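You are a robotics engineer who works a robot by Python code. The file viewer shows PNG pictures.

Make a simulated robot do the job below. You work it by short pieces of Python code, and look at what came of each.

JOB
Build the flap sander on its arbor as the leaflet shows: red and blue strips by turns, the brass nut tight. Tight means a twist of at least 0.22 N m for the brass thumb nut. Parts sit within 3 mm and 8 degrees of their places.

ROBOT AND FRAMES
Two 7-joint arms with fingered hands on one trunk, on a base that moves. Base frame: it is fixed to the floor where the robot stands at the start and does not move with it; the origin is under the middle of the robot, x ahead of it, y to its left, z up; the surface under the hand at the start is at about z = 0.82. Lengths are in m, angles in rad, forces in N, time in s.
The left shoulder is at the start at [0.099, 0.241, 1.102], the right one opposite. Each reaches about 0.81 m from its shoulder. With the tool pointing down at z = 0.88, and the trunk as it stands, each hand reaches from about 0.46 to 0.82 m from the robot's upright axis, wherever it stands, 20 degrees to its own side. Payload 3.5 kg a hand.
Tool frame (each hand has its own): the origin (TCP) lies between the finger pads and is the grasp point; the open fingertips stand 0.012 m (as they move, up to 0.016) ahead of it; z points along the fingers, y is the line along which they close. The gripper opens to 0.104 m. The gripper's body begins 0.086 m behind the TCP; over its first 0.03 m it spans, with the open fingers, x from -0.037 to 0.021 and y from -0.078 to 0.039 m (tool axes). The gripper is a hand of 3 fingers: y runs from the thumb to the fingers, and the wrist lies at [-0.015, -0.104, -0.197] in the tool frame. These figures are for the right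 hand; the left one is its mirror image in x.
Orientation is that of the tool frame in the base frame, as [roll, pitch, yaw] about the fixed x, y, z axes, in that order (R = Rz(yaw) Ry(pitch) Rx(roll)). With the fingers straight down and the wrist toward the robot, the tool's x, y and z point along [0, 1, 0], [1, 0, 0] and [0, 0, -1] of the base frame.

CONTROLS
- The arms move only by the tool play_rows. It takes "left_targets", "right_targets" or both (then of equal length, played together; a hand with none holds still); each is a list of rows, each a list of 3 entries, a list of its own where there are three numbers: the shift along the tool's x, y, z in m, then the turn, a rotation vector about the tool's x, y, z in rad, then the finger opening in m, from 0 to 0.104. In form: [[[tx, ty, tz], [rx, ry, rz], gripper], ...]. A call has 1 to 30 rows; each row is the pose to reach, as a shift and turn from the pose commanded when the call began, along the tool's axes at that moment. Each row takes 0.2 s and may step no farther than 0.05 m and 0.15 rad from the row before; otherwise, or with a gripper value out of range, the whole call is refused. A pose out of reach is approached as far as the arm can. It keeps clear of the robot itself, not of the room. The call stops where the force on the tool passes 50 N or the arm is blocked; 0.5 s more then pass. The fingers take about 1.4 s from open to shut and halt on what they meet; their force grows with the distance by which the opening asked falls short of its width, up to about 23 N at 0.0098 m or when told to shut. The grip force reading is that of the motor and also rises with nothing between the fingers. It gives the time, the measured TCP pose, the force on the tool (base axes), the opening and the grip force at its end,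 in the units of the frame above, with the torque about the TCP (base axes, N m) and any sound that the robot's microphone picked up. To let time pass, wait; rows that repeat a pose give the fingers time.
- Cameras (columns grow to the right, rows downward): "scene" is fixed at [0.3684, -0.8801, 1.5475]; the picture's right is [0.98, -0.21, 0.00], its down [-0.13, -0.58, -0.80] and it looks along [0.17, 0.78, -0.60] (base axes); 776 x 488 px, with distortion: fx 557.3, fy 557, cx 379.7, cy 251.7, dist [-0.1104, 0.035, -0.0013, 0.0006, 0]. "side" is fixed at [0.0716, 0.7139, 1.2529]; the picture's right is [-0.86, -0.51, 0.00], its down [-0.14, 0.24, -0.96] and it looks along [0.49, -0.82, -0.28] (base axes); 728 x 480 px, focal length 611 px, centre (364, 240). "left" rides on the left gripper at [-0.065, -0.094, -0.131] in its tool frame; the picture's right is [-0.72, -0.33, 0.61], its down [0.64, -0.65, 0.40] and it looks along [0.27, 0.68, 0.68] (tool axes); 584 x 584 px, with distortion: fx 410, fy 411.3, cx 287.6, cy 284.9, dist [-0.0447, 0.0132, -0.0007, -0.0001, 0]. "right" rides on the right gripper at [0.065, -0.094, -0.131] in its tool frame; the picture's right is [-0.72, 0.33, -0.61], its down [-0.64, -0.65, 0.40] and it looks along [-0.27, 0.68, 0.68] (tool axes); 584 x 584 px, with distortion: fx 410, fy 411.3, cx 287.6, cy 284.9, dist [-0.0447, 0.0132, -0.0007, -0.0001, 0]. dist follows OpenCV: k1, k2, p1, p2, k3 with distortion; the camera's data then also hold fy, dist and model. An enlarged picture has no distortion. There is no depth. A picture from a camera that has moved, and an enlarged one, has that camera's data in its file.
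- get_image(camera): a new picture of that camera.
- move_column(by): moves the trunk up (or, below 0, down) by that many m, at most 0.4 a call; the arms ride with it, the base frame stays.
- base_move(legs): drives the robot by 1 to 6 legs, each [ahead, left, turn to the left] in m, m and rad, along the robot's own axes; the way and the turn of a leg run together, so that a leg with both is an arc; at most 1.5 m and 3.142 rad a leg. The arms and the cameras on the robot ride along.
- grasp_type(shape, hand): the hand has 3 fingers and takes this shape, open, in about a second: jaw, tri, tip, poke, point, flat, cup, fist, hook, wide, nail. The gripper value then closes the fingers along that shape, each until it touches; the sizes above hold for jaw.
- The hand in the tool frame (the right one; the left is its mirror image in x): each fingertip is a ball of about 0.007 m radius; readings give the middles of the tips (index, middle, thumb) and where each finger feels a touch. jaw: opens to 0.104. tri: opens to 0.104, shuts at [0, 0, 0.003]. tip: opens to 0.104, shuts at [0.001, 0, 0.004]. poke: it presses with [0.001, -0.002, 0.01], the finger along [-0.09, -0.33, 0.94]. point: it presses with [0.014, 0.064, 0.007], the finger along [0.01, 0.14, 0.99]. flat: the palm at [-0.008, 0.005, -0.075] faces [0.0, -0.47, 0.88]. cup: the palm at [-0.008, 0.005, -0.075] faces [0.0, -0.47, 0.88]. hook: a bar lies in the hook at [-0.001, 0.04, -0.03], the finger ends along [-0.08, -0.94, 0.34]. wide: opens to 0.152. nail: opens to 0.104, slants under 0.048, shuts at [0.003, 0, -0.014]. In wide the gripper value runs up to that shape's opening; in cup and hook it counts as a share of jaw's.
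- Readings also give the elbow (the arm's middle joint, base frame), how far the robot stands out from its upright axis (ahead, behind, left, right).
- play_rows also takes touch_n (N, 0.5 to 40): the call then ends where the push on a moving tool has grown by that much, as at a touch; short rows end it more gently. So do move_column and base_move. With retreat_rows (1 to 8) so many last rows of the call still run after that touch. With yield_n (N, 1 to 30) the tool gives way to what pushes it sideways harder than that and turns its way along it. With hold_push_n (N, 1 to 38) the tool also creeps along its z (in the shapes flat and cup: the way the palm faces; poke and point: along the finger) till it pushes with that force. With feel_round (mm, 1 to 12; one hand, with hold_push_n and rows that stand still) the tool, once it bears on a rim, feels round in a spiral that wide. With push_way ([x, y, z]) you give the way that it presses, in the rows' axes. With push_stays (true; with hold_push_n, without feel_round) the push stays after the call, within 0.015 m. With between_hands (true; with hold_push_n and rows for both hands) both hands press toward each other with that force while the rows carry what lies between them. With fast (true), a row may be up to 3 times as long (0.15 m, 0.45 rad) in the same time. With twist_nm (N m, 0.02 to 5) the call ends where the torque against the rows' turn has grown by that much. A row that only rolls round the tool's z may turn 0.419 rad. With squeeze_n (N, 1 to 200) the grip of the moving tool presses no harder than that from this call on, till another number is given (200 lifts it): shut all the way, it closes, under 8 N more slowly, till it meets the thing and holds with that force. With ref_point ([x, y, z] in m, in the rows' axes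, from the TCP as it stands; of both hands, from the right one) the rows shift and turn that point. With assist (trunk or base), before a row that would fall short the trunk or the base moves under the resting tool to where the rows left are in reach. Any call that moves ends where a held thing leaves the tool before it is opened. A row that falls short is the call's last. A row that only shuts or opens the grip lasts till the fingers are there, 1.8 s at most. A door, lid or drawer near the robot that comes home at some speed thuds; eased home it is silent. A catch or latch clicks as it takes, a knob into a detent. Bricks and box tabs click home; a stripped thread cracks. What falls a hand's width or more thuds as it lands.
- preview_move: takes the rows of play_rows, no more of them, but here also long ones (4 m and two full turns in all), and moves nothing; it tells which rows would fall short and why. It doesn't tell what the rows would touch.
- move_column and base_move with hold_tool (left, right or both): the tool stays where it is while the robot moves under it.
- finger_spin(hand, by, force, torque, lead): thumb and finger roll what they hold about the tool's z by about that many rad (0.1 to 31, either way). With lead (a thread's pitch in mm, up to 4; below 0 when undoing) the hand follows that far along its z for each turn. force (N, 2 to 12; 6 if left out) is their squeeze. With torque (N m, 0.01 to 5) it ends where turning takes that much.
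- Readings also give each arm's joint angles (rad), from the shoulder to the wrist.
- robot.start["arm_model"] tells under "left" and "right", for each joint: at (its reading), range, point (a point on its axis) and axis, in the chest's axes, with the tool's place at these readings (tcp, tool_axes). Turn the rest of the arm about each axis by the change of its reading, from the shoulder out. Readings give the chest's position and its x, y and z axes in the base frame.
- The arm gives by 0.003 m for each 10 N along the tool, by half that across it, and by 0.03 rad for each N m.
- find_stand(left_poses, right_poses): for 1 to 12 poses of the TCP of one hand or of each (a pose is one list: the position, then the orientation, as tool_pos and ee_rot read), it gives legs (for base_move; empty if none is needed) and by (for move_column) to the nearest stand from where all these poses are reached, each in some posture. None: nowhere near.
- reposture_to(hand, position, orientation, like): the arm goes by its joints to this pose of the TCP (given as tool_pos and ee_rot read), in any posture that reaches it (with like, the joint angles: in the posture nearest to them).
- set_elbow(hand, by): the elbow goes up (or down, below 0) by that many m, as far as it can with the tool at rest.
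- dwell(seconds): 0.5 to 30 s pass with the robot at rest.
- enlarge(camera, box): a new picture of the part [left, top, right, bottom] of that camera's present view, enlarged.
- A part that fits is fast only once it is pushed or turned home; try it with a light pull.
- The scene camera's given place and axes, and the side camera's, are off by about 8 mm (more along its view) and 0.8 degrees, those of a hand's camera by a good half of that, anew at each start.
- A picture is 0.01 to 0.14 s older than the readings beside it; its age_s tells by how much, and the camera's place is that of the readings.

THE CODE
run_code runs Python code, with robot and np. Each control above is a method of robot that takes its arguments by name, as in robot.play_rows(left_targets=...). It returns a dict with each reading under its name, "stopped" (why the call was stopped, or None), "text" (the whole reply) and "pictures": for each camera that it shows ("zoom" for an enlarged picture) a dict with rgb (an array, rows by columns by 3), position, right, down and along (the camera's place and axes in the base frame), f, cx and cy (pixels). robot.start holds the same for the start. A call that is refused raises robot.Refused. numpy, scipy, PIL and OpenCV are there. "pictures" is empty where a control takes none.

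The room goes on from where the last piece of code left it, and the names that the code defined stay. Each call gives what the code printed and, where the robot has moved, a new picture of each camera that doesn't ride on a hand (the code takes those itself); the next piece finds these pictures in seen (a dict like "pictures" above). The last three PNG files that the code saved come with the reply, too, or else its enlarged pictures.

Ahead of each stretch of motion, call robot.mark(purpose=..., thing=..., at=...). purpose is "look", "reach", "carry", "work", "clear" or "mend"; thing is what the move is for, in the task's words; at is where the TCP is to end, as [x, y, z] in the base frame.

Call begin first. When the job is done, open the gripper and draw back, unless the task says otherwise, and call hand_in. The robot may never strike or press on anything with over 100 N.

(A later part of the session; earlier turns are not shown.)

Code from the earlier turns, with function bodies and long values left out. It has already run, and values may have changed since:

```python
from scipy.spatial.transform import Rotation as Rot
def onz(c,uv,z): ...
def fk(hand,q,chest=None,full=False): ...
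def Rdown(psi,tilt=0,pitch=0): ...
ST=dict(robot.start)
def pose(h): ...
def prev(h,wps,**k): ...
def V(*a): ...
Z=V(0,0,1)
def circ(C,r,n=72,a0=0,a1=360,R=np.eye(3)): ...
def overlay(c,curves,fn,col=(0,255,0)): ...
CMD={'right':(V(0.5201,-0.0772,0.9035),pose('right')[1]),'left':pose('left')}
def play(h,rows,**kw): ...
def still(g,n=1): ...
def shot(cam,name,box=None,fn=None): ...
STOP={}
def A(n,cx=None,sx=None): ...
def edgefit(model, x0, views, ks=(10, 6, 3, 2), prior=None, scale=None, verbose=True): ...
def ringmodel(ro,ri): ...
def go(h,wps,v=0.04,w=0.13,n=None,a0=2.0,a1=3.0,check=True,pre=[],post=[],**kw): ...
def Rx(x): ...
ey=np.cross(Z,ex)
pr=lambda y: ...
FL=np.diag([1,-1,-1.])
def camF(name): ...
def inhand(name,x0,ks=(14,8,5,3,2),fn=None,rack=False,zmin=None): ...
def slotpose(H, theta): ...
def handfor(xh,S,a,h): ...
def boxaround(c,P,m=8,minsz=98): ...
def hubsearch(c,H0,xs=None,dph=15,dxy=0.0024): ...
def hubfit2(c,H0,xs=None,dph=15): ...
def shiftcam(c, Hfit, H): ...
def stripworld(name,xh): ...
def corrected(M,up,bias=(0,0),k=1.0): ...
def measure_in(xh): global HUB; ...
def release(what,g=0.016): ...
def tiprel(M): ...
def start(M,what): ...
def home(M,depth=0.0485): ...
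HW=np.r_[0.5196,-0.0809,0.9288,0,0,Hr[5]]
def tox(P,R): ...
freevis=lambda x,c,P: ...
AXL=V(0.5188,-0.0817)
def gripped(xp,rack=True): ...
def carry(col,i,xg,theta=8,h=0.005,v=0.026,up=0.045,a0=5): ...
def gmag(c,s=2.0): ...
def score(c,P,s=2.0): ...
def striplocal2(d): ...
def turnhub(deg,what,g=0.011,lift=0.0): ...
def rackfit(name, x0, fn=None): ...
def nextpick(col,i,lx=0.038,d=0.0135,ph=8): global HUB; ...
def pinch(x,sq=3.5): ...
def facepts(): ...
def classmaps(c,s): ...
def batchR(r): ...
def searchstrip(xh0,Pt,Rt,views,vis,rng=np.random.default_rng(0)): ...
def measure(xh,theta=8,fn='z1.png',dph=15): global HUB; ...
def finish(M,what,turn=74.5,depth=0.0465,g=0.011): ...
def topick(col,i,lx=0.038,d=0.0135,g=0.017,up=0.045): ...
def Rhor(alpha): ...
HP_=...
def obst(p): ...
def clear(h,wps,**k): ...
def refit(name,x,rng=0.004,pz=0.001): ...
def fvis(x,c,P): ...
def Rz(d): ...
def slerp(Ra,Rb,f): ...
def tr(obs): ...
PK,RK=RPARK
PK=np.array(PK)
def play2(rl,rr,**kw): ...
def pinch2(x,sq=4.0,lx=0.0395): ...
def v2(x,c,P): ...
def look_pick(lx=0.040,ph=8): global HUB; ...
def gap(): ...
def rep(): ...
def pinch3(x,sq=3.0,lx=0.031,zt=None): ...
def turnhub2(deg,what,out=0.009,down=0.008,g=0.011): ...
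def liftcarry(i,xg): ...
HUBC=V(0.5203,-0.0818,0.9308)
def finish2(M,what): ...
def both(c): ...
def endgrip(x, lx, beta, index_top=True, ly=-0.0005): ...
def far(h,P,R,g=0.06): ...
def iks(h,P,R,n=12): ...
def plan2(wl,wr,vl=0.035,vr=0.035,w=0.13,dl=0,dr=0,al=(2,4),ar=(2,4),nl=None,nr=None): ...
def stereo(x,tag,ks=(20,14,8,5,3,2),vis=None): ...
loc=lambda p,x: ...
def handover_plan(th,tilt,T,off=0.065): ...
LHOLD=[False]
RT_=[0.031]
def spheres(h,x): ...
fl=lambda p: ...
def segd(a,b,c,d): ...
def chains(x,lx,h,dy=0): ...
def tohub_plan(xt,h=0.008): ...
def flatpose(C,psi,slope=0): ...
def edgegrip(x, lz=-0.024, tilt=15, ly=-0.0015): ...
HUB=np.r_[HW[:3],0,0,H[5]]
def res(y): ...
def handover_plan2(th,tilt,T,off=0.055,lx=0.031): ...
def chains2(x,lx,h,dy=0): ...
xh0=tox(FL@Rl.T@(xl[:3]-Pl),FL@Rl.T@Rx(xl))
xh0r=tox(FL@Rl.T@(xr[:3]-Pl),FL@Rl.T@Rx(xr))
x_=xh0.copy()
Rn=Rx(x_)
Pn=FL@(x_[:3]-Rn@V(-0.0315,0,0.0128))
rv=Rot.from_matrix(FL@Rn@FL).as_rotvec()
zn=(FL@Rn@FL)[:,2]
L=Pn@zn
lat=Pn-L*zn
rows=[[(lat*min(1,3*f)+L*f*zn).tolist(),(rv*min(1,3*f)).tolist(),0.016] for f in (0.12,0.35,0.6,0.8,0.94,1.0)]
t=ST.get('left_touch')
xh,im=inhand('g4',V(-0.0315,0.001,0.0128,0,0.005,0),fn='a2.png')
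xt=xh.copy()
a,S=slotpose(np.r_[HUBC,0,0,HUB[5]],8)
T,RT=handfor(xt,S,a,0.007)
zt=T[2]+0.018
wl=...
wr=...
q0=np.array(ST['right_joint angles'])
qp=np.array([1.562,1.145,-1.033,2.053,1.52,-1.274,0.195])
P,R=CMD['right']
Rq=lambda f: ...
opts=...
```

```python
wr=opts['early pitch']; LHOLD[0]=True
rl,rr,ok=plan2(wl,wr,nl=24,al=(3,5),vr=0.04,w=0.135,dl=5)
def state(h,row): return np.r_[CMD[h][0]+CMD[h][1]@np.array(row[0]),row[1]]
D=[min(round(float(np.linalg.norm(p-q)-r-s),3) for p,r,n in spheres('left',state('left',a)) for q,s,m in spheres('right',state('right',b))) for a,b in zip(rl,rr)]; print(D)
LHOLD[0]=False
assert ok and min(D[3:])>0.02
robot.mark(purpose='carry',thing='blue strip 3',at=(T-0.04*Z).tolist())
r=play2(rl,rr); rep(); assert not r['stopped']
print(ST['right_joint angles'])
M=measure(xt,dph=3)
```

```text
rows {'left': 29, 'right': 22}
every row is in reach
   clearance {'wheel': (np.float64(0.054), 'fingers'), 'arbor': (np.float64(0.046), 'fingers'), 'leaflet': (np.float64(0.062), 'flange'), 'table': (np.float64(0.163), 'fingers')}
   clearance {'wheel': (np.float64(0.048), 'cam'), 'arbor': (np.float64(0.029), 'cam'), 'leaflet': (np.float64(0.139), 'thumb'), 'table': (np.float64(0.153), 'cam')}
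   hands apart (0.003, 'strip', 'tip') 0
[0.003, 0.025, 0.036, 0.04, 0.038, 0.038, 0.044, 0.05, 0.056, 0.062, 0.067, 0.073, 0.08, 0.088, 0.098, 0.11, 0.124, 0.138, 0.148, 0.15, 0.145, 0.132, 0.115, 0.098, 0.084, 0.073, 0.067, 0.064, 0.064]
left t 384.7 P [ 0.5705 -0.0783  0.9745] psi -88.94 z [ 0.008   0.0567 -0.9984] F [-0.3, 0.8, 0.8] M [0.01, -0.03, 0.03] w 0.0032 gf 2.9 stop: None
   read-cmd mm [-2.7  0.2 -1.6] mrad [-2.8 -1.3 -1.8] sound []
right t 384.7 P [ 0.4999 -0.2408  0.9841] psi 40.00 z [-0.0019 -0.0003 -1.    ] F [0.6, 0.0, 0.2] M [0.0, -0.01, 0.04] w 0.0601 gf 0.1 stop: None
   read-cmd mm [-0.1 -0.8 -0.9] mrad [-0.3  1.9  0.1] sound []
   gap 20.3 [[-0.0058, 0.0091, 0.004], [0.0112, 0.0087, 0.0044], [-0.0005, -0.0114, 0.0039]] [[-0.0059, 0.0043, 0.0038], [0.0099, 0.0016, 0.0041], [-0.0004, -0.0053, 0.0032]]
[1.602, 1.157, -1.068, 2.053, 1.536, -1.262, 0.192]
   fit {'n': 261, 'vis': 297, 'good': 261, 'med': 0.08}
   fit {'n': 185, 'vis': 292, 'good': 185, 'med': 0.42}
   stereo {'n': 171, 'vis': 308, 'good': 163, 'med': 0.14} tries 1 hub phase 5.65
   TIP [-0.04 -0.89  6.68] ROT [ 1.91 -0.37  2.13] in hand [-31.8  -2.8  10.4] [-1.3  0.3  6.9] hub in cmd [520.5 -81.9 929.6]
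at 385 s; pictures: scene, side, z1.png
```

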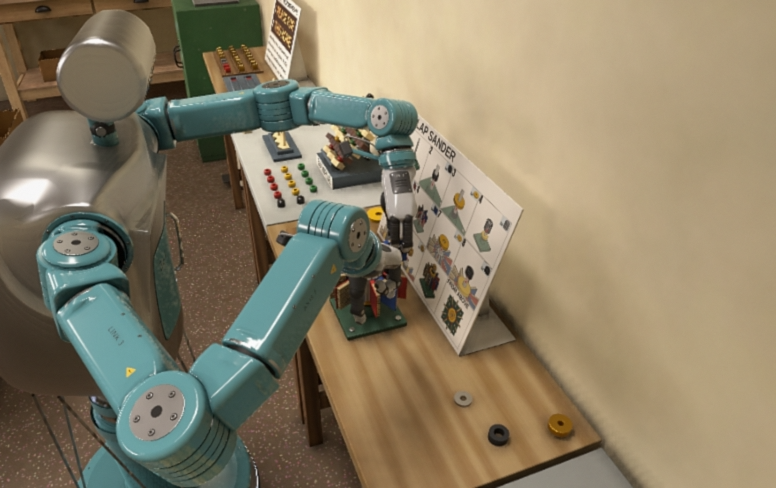

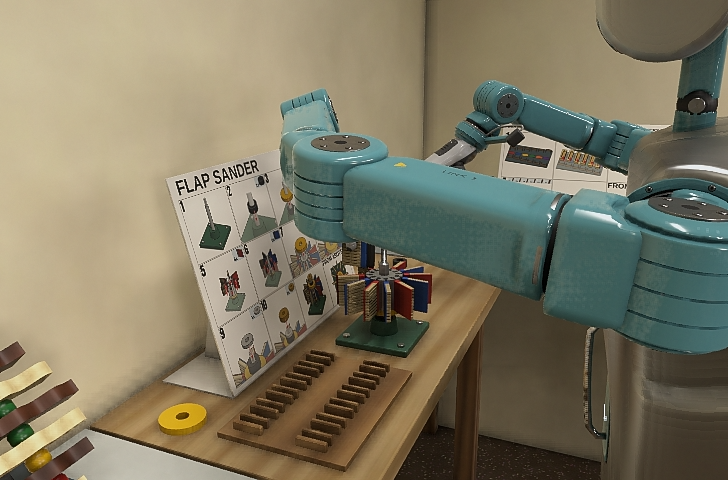

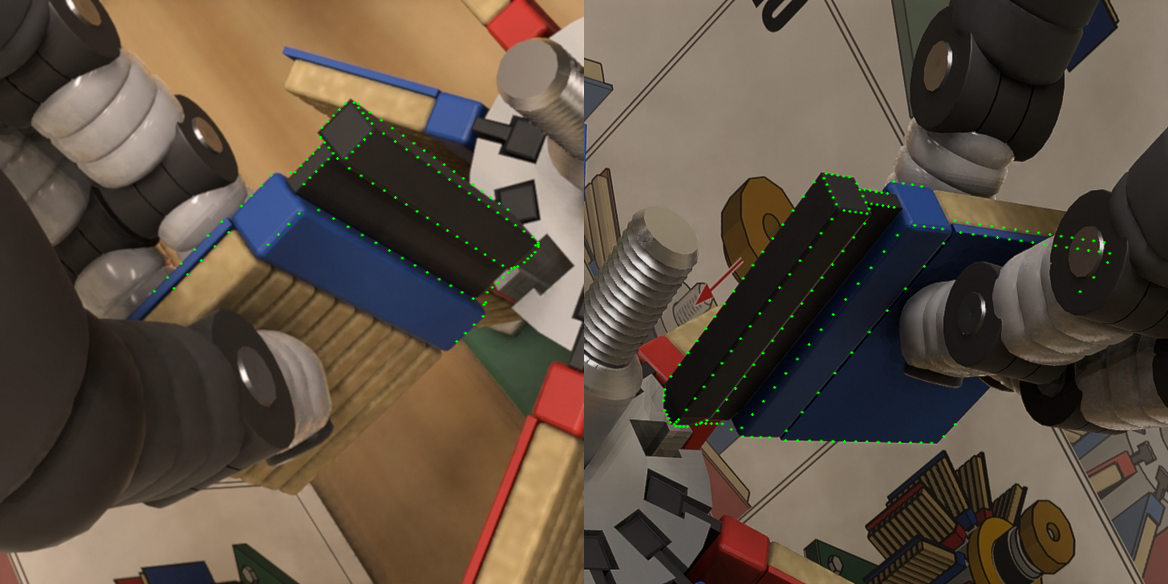

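```python
M=finish2(M,'blue strip 3')
```

```text
left t 386.5 P [ 0.5725 -0.0761  0.9566] psi -90.22 z [ 0.0031  0.0356 -0.9994] F [0.5, 0.6, 0.3] M [0.0, 0.0, -0.01] w 0.0032 gf 3.1 stop: None
   read-cmd mm [-0.8  1.4 -2.2] mrad [3.1 2.  5.8] sound []
   fit {'n': 242, 'vis': 280, 'good': 242, 'med': 0.09}
   fit {'n': 150, 'vis': 275, 'good': 149, 'med': 0.42}
   stereo {'n': 115, 'vis': 234, 'good': 113, 'med': 0.16} tries 1 hub phase 5.65
   TIP [ -0.13   0.37 -10.26] ROT [0.72 1.22 1.06] in hand [-31.5  -2.7  11.2] [-1.4  1.5  7.1] hub in cmd [519.8 -82.3 930.2]
left t 388.2 P [ 0.5705 -0.0766  0.9334] psi -90.78 z [ 0.0115  0.0334 -0.9994] F [1.0, -0.4, -0.2] M [-0.01, -0.01, 0.02] w 0.003 gf 2.8 stop: None
   read-cmd mm [-2.5  1.4 -0.8] mrad [6.3 5.2 5.1] sound []
   [[-0.0058, 0.0091, 0.004], [0.0112, 0.0087, 0.0044], [-0.0005, -0.0114, 0.0039]] [[-0.0074, 0.0031, 0.0035], [0.0097, 0.0017, 0.0042], [0.0001, -0.0059, 0.0023]]
left t 389.4 P [ 0.5705 -0.0767  0.9334] psi -90.78 z [ 0.0115  0.0334 -0.9994] F [-0.3, -0.6, 0.1] M [0.02, 0.0, 0.0] w 0.0112 gf 0.0 stop: None
   read-cmd mm [-2.5  1.3 -0.8] mrad [6.3 5.2 5.1] sound []
   gap 27.2 [[-0.0066, 0.0132, 0.0043], [0.0107, 0.0122, 0.0037], [-0.0003, -0.0144, 0.0029]] None
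at 389 s; pictures: scene, side, z1.png, z2.png, z3.png
```

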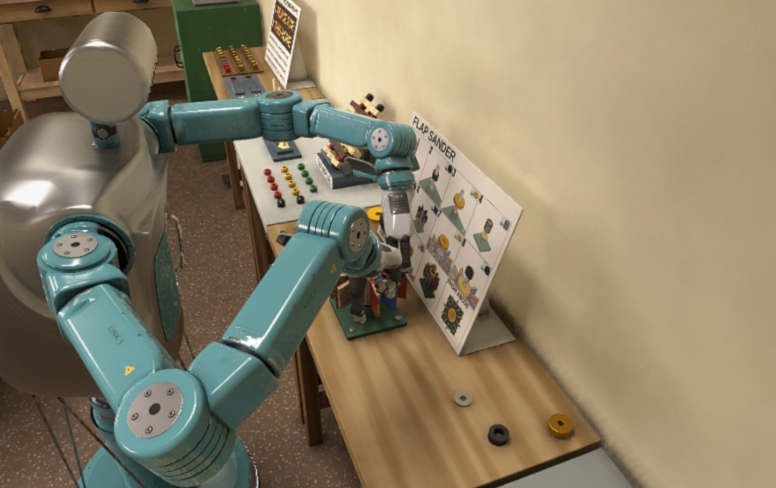

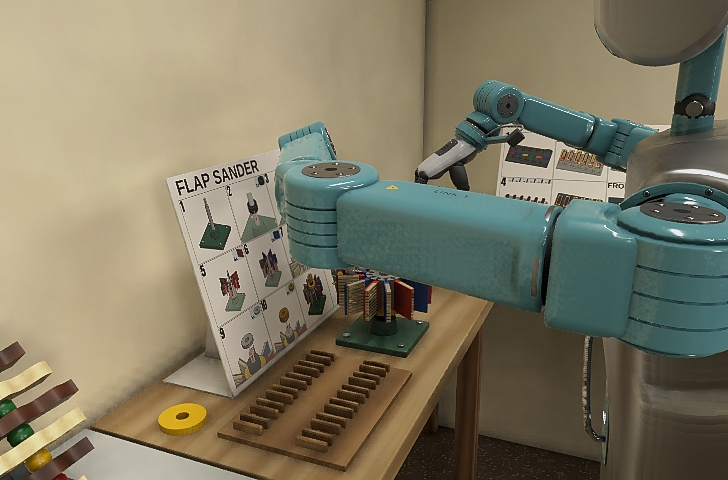

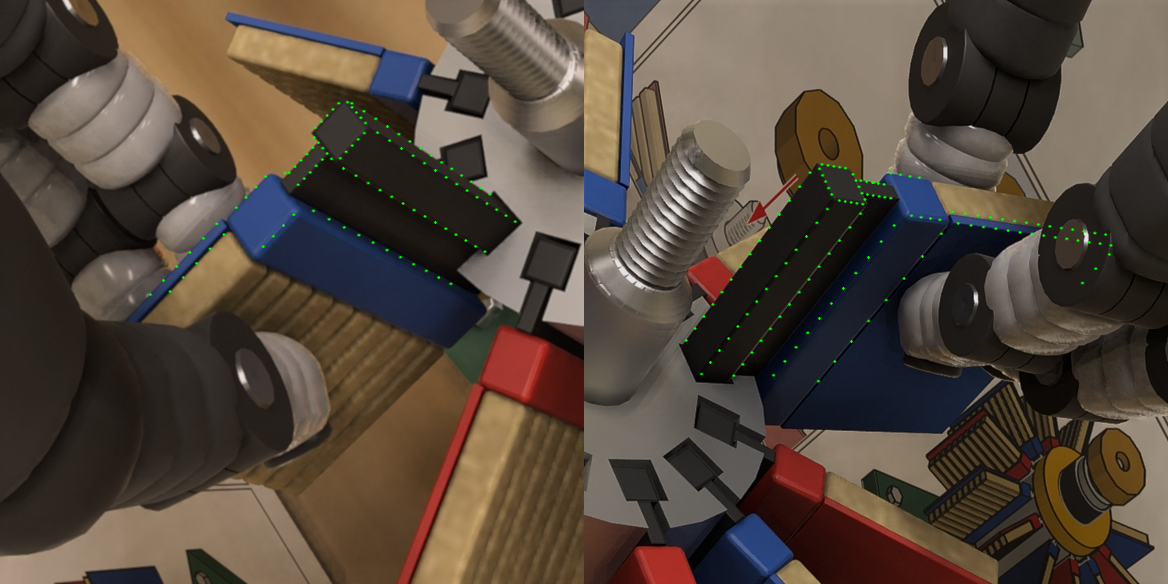

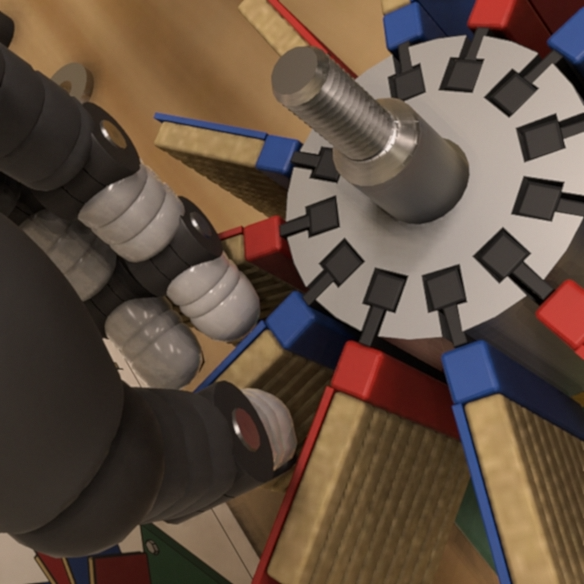

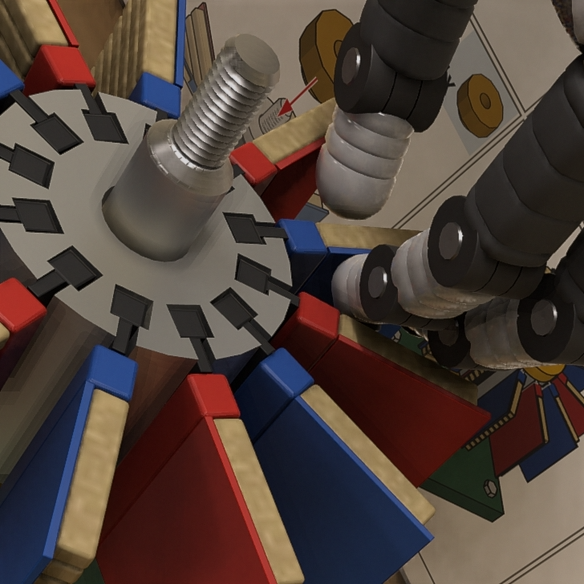

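```python
turnhub2(10.0,'wheel set as in the leaflet',out=0.008,down=0.006)
shot('right','Hph3',[105,85,245,225],'a1.png'); STOP['Hph3']=('r',67.3)
H=hubfit2(A('Hph3'),np.r_[0.5202,-0.0812,0.9287,0,0,np.radians(8)]); print(np.degrees(H[5]))
shot('side','fl2s',[150,390,220,445],'a2.png')
```

```text
left t 390.9 P [ 0.5771 -0.0668  0.9259] psi -80.87 z [ 0.0127  0.028  -0.9995] F [0.7, -0.1, -0.3] M [-0.02, 0.0, -0.02] w 0.0116 gf 0.1 stop: None
   read-cmd mm [-2.4  0.6 -2.3] mrad [-1.7 -1.   3.5] sound []
   gap 27.3 [[-0.0066, 0.0132, 0.0043], [0.0108, 0.0125, 0.0034], [-0.0003, -0.0144, 0.0029]] [[-0.006, 0.0069, 0.0039], None, None]
   fit {'n': 249, 'vis': 302, 'good': 249, 'med': 0.09}
7.263603893084918
at 391 s; pictures: scene, side, a1.png, a2.png
```

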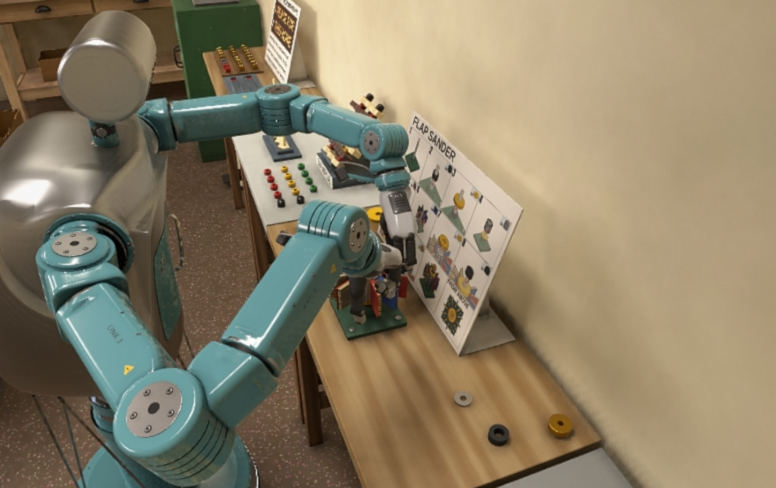

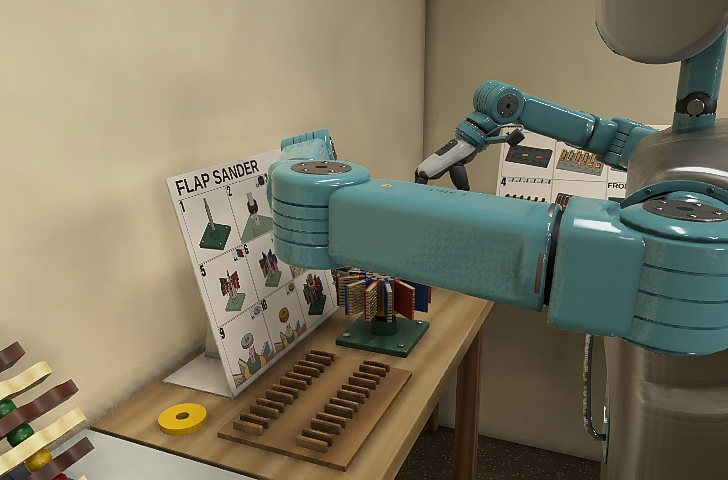

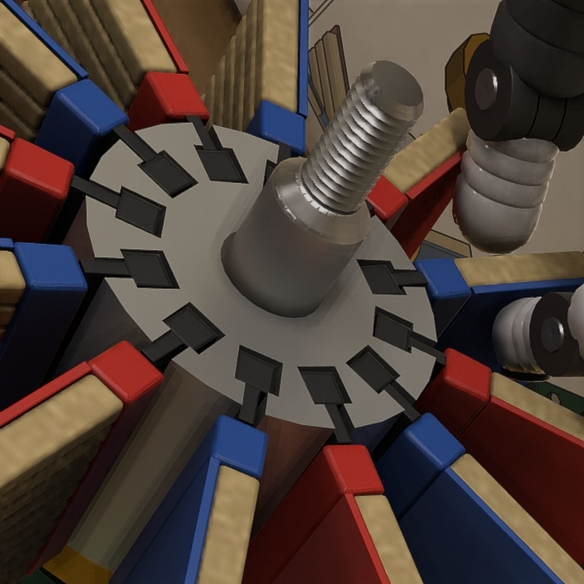

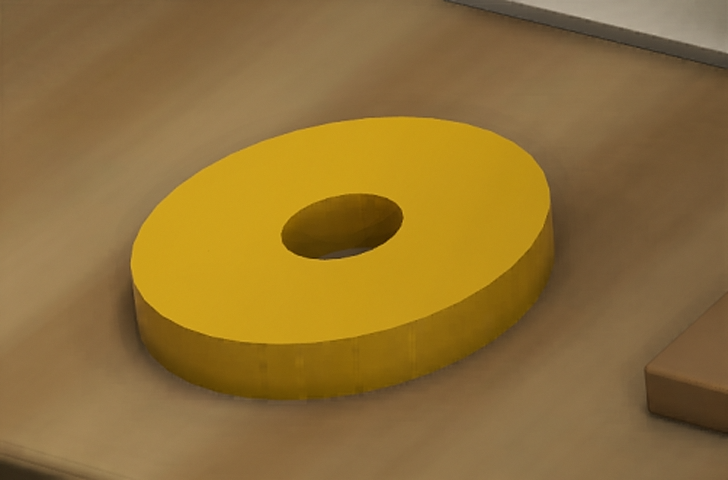

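```python
FM=ringmodel(0.029,0.0084)
x0=np.array([0.616,0.2597,0.8298,0,0])
xF=edgefit(FM,x0,[A('fl2s'),A('f1l'),A('k1r')],ks=(10,6,3,2),prior=lambda y:np.r_[(y[2]-0.8298)/0.0003,y[3:]/0.002]); print(xF)
print('rack corner',onz(A('fl2s'),np.array([645.,365]),0.828))
RF=Rdown(-20); TF=V(xF[0],xF[1],0.8323)-0.003*RF[:,0]
P,R=CMD['left']
wl=[(P+0.05*Z,R,0.011),(V(0.555,0.05,0.99),slerp(R,RF,0.3),0.03),(V(0.56,0.22,0.96),slerp(R,RF,0.9),0.074),(TF+0.08*Z,RF,0.074),(TF+0.035*Z,RF,0.074)]
prev('left',wl,v=0.04); clear('left',wl); clear('left',wl+[(TF,RF)])
```

```text
fit: n 209 of 405 inl 0.84 med 0.4
[0.6158 0.2599 0.8311 0.0019 0.0021]
rack corner [0.5573 0.2596 0.828 ]
14 rows
every row is in reach
left fingertips at the last pose, as now bent (base frame): [[0.622, 0.248, 0.861], [0.628, 0.264, 0.861], [0.599, 0.263, 0.862]]
   clearance {'wheel': (np.float64(0.01), 'fingers'), 'arbor': (np.float64(0.041), 'fingers'), 'leaflet': (np.float64(0.015), 'fingers'), 'table': (np.float64(0.056), 'fingers')}
   clearance {'wheel': (np.float64(0.01), 'fingers'), 'arbor': (np.float64(0.041), 'fingers'), 'leaflet': (np.float64(0.015), 'fingers'), 'table': (np.float64(0.021), 'fingers')}
at 391 s; pictures: scene, side
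```

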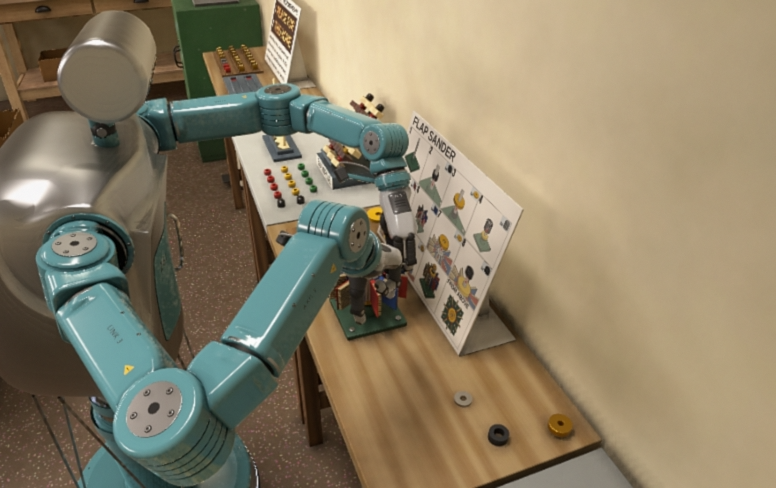

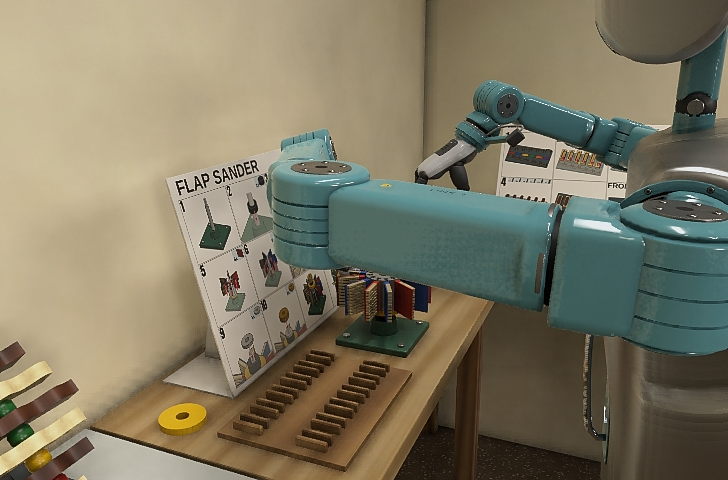

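```python
HP_0=list(HP_); HPW=[e for e in HP_ if e[2] not in('fingers','thumb')]+[(V(0,0.052,-0.03),0.018,'fingers'),(V(0,-0.048,-0.03),0.015,'thumb')]
RF=Rdown(-12); TF=V(xF[0],xF[1],0.8323)-0.003*RF[:,0]-V(-0.002,0.001,-0.002)
wl=[(P+0.05*Z,R,0.011),(V(0.545,0.06,0.99),slerp(R,RF,0.35),0.03),(V(0.53,0.26,0.95),slerp(R,RF,0.9),0.074),(TF+0.075*Z,RF,0.074),(TF+0.03*Z,RF,0.074)]
HP_=HPW; clear('left',wl); HP_=HP_0
robot.mark(purpose='reach',thing='second yellow flange',at=TF.tolist())
go('left',wl,v=0.04,a0=2,a1=4); print(ST['left_fingertips'])
shot('left','m1',None,'a2.png'); shot('left','m1z',boxaround(A('m1'),circ(xF[:3],0.029),15)); c=A('m1z')
y=edgefit(FM,xF,[c],ks=(16,10,6,3,2),prior=lambda y:np.r_[(y[2]-0.8298)/0.0007,y[3:]/0.002]); print(y); overlay(c,[FM(y,c)[0]],'a1.png')
Pl,Rl=pose('left'); print('in tool',np.round(1000*Rl.T@(y[:3]-Pl),1))
```

```text
clearance {'wheel': (np.float64(0.011), 'fingers'), 'arbor': (np.float64(0.042), 'knuckles'), 'leaflet': (np.float64(0.035), 'fingers'), 'table': (np.float64(0.055), 'fingers')}
left t 394.4 P [0.6145 0.2562 0.8608] psi -11.73 z [-0.0033  0.0017 -1.    ] F [0.3, -0.4, 0.0] M [0.01, 0.03, 0.06] w 0.0746 gf 0.1 stop: None
   read-cmd mm [-2.6  0.3 -3.5] mrad [1.7 3.3 4.6] sound []
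[[-0.0059, 0.0443, 0.0038], [0.0102, 0.0435, 0.0045], [-0.0002, -0.0449, 0.0027]]
   fit: n 99 of 135 inl 1.0 med 0.1
[0.6167 0.259  0.8291 0.0001 0.0007]
in tool [ 3.1  1.7 31.7]
at 394 s; pictures: scene, side, a2.png, a1.png
```

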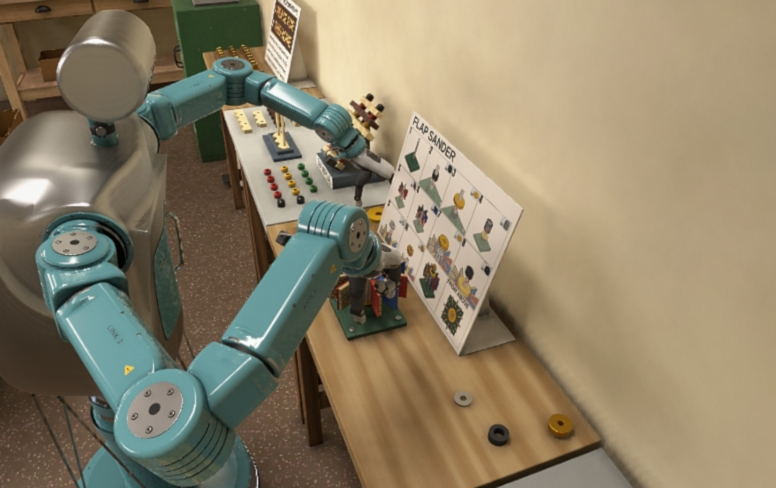

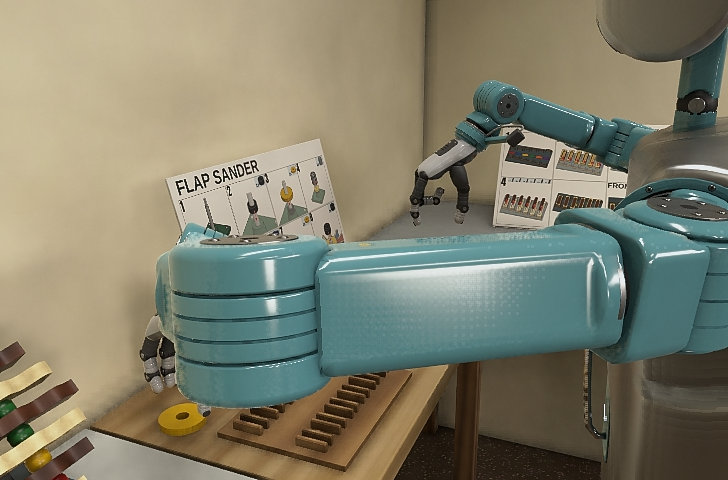

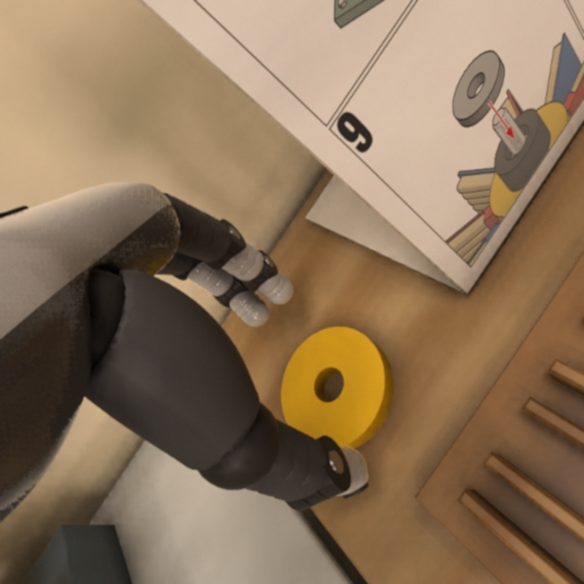

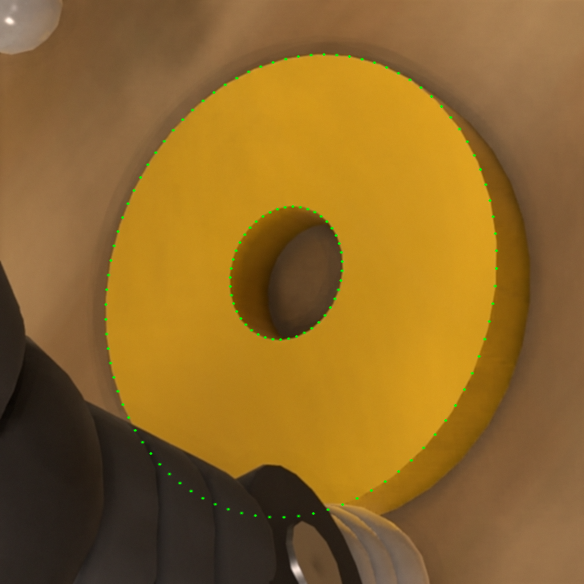

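```python
s=V(0.0016,0.0022,0)
rows=[[[s[0]*min(1,2*f),s[1]*min(1,2*f),0.032*f],[0,0,0],g] for f,g in ((0.15,0.074),(0.42,0.068),(0.65,0.068),(0.8,0.068),(0.9,0.068),(0.96,0.068),(1.0,0.068))]
r=play('left',rows,touch_n=3); print(ST['left_fingertips'],ST.get('left_touch'))
shot('left','m2z',boxaround(A('m1'),circ(xF[:3]+0.025*Z,0.032),15),'a1.png')
```

```text
left t 396.2 P [0.6159 0.259  0.833 ] psi -11.85 z [-0.0014  0.0013 -1.    ] F [0.9, 0.5, 2.3] M [-0.02, -0.1, 0.0] w 0.0683 gf 0.1 stop: None
   read-cmd mm [-3.7  2.   0.7] mrad [1.3 1.4 2.6] sound []
[[-0.0062, 0.0412, 0.0037], [0.0118, 0.0415, 0.0041], [-0.0006, -0.0422, 0.0028]] [[-0.0101, 0.045, 0.0117], [0.0084, 0.0413, 0.0119], None]
at 396 s; pictures: scene, side, a1.png
```

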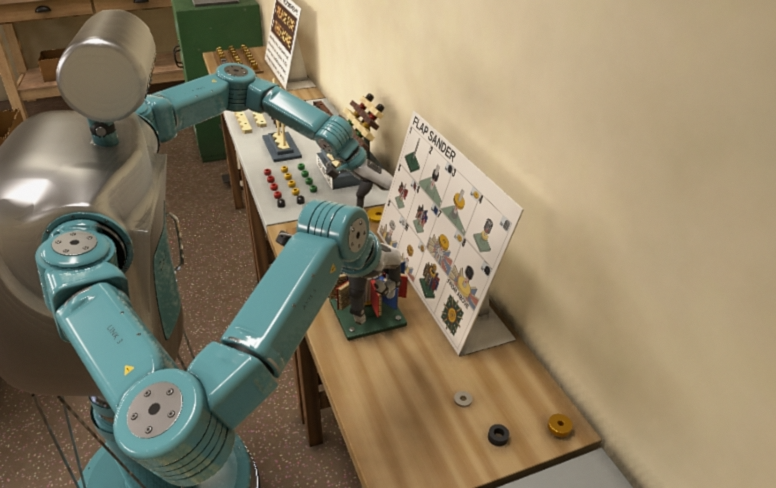

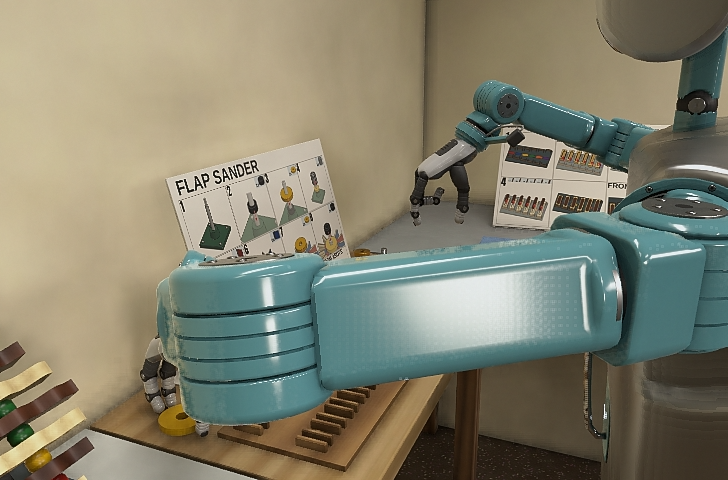

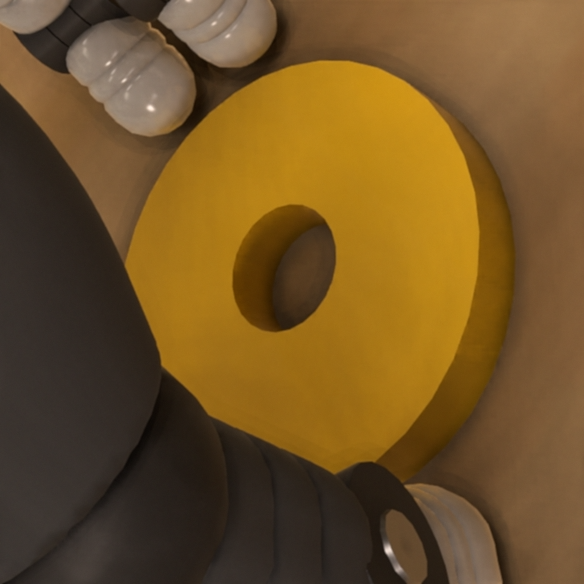

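```python
r=play('left',still(0.0,6),squeeze_n=4,hold_push_n=5); print(ST['left_fingertips'],ST.get('left_touch')); print(r['text'].split('\n')[-3:])
shot('left','m3z',boxaround(A('m1'),circ(xF[:3]+0.025*Z,0.032),15)); c=camF('m3z')
y=edgefit(FM,np.array([0.0015,0,-0.002,0,0]),[c],ks=(20,14,8,5,3,2),prior=lambda y:np.r_[(y[2]+0.002)/0.002,y[3:]/0.01]); print(np.round(1000*y[:3],1),np.degrees(y[3:])); overlay(c,[FM(y,c)[0]],'a1.png')
shot('side','m3s',[140,370,230,450],'a2.png')
```

```text
left t 398.4 P [0.6181 0.2568 0.8326] psi -11.79 z [ 0.0009 -0.0033 -1.    ] F [0.9, 0.0, 6.7] M [-0.04, -0.08, 0.03] w 0.0536 gf 4.5 stop: None
   read-cmd mm [-1.5 -0.2  0.3] mrad [-3.3 -0.9  3.6] sound []
[[-0.0063, 0.034, 0.0042], [0.0108, 0.0336, 0.0036], [0.0001, -0.0346, 0.003]] [[-0.0082, 0.0355, 0.0108], [0.0078, 0.0295, 0.0042], [-0.0022, -0.0328, 0.0076]]
['stands out: [0.687, 0.24, 0.533, 0.579]', 'chest position: [0.0775, -0.0005, 1.1104]', 'chest axes: [[0.9761, 0.0001, -0.2175], [0.0, 1.0, 0.0001], [0.2175, -0.0001, 0.9761]]']
   fit: n 79 of 135 inl 1.0 med 0.1
[ 1.9 -0.2 -3.3] [ 0.3085 -0.0266]
at 398 s; pictures: scene, side, a1.png, a2.png
```

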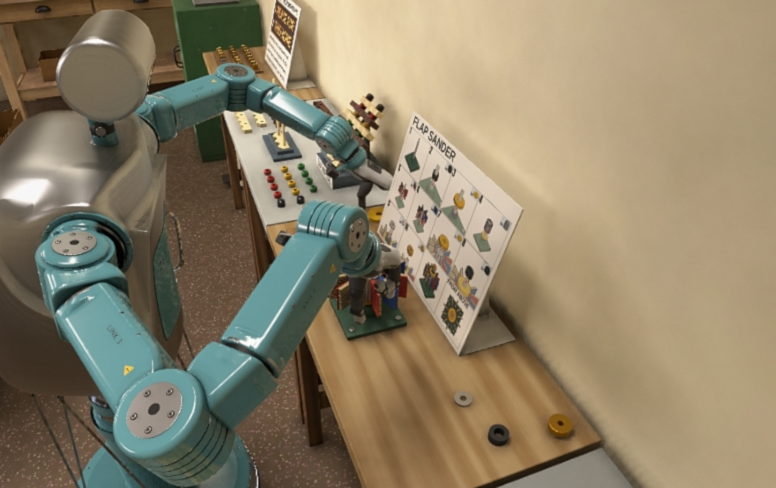

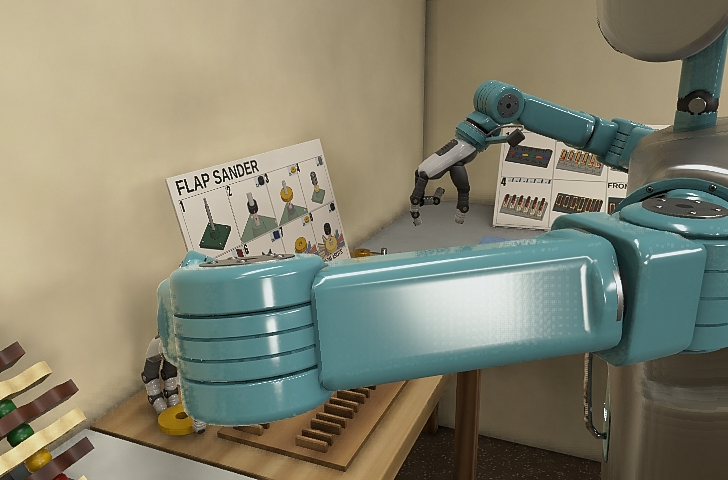

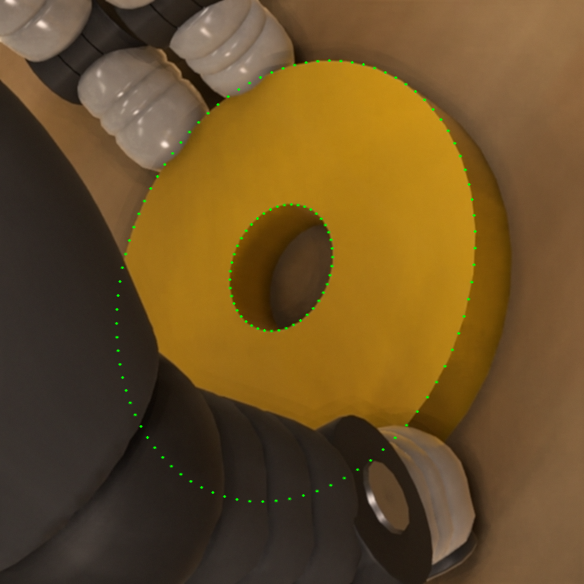

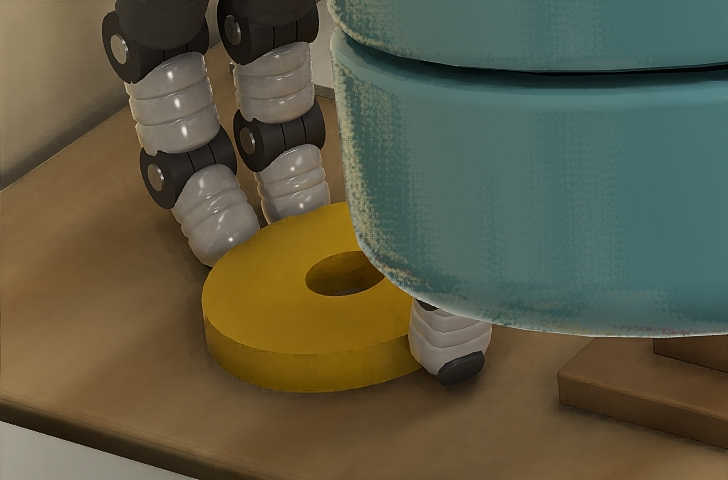

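```python
Pl,Rl=pose('left'); print(Pl,CMD['left'][0])
CMD['left']=(Pl-V(-0.002,0.001,0.0005),Rot.from_rotvec([0,0,-0.003]).as_matrix()@Rl)
robot.mark(purpose='carry',thing='second yellow flange',at=(Pl+0.014*Z).tolist())
r=play('left',[[[0,0,-h],[0,0,0],0.0] for h in (0.0015,0.003,0.005,0.008,0.012,0.016)]); print(ST['left_fingertips'],ST.get('left_touch'))
FB=boxaround(A('m1'),circ(xF[:3]+0.025*Z,0.032),15)
shot('left','m4z',FB); c=camF('m4z')
y=edgefit(FM,y,[c],ks=(20,14,8,5,3,2),prior=lambda q:np.r_[(q[2]+0.0033)/0.002,q[3:]/0.05]); print(np.round(1000*y[:3],1),np.degrees(y[3:])); overlay(c,[FM(y,c)[0]],'a1.png')
shot('side','m4s',[140,365,230,445],'a2.png')
```

```text
[0.6181 0.2568 0.8326] [0.6196 0.257  0.8323]
left t 400.1 P [0.617  0.2593 0.8454] psi -11.96 z [-0.0033  0.0017 -1.    ] F [0.5, 0.5, -0.6] M [0.02, -0.04, -0.02] w 0.0519 gf 3.9 stop: None
   read-cmd mm [-3.1  3.4 -2.7] mrad [ 5.   4.2 -0. ] sound []
[[-0.0064, 0.0326, 0.005], [0.0112, 0.0331, 0.0041], [0.0, -0.034, 0.003]] [[-0.0059, 0.0275, 0.0053], [0.0072, 0.028, 0.0035], [-0.0003, -0.0272, 0.0036]]
   fit: n 77 of 135 inl 1.0 med 0.12
[ 1.8  0.1 -3.8] [0.4102 0.7803]
at 400 s; pictures: scene, side, a1.png, a2.png
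```

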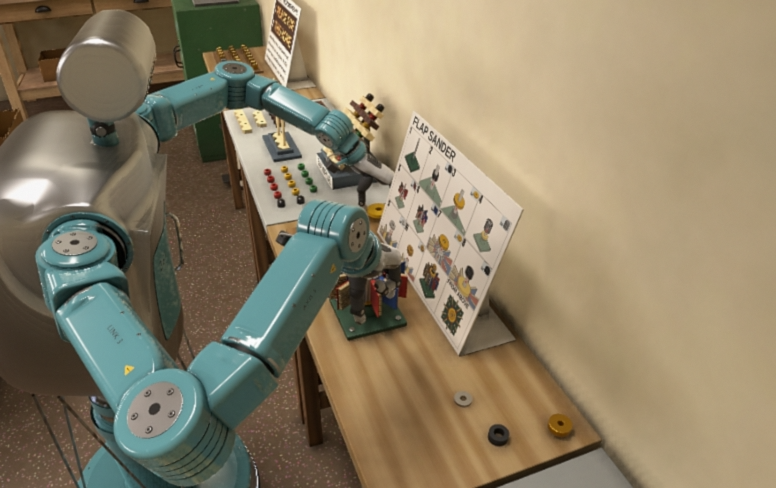

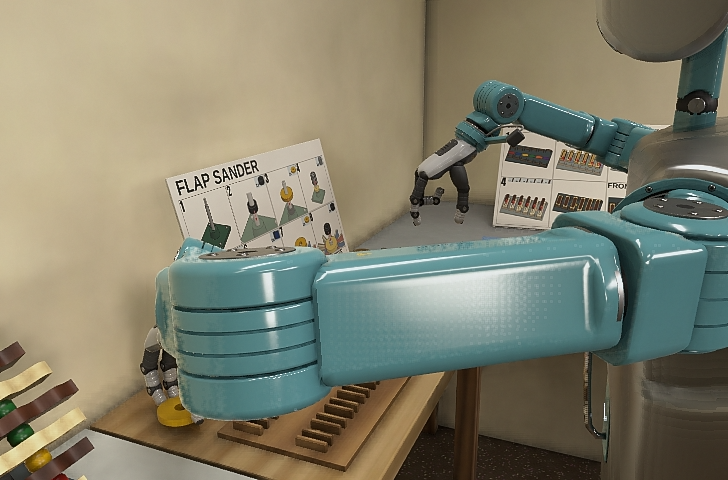

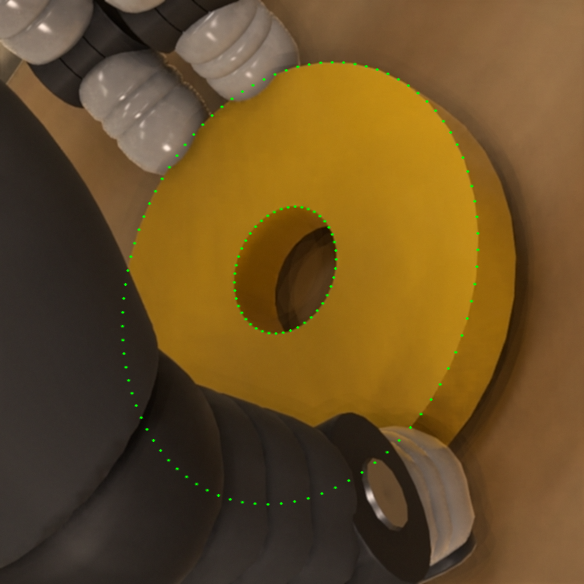

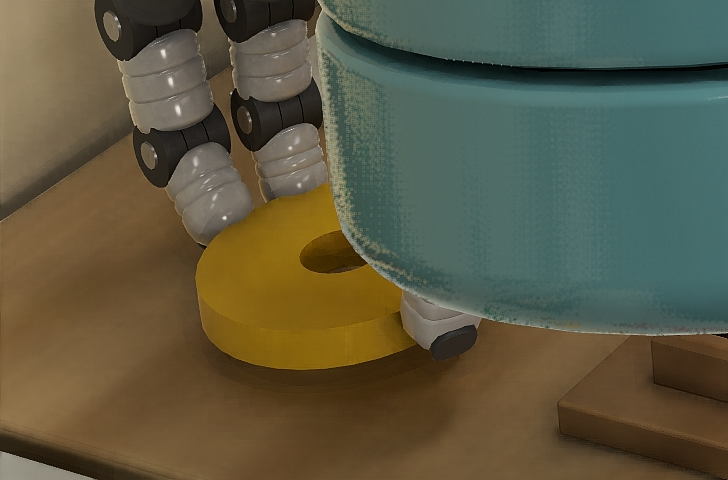

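```python
print(y,FB,HUB,HW,HUBC,AXL)
print(HP_0); print(HPW)
shot('scene','s400',fn='a.png'); shot('side','d400',fn='b.png'); shot('left','l400',fn='c.png');
```

```text
[ 0.0018  0.0001 -0.0038  0.0072  0.0136] [np.float64(210.589044015174), np.float64(288.0607062295509), np.float64(389.4871921117063), np.float64(466.95885432608316)] [ 0.5196 -0.0809  0.9288  0.      0.      0.0986] [ 0.5196 -0.0809  0.9288  0.      0.      0.1321] [ 0.5203 -0.0818  0.9308] [ 0.5188 -0.0817]
[(array([ 0.065, -0.094, -0.131]), 0.02, 'cam'), (array([ 0.03, -0.09, -0.14]), 0.015, 'bracket'), (array([-0.008, -0.03 , -0.1  ]), 0.04, 'palm'), (array([-0.005,  0.02 , -0.08 ]), 0.028, 'knuckles'), (array([-0.012, -0.065, -0.145]), 0.045, 'flange'), (array([-0.015, -0.104, -0.197]), 0.05, 'wrist'), (array([ 0.  ,  0.04, -0.03]), 0.02, 'fingers'), (array([ 0.  , -0.04, -0.03]), 0.015, 'thumb')]
[(array([ 0.065, -0.094, -0.131]), 0.02, 'cam'), (array([ 0.03, -0.09, -0.14]), 0.015, 'bracket'), (array([-0.008, -0.03 , -0.1  ]), 0.04, 'palm'), (array([-0.005,  0.02 , -0.08 ]), 0.028, 'knuckles'), (array([-0.012, -0.065, -0.145]), 0.045, 'flange'), (array([-0.015, -0.104, -0.197]), 0.05, 'wrist'), (array([ 0.   ,  0.052, -0.03 ]), 0.018, 'fingers'), (array([ 0.   , -0.048, -0.03 ]), 0.015, 'thumb')]
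at 400 s; pictures: a.png, b.png, c.png
```

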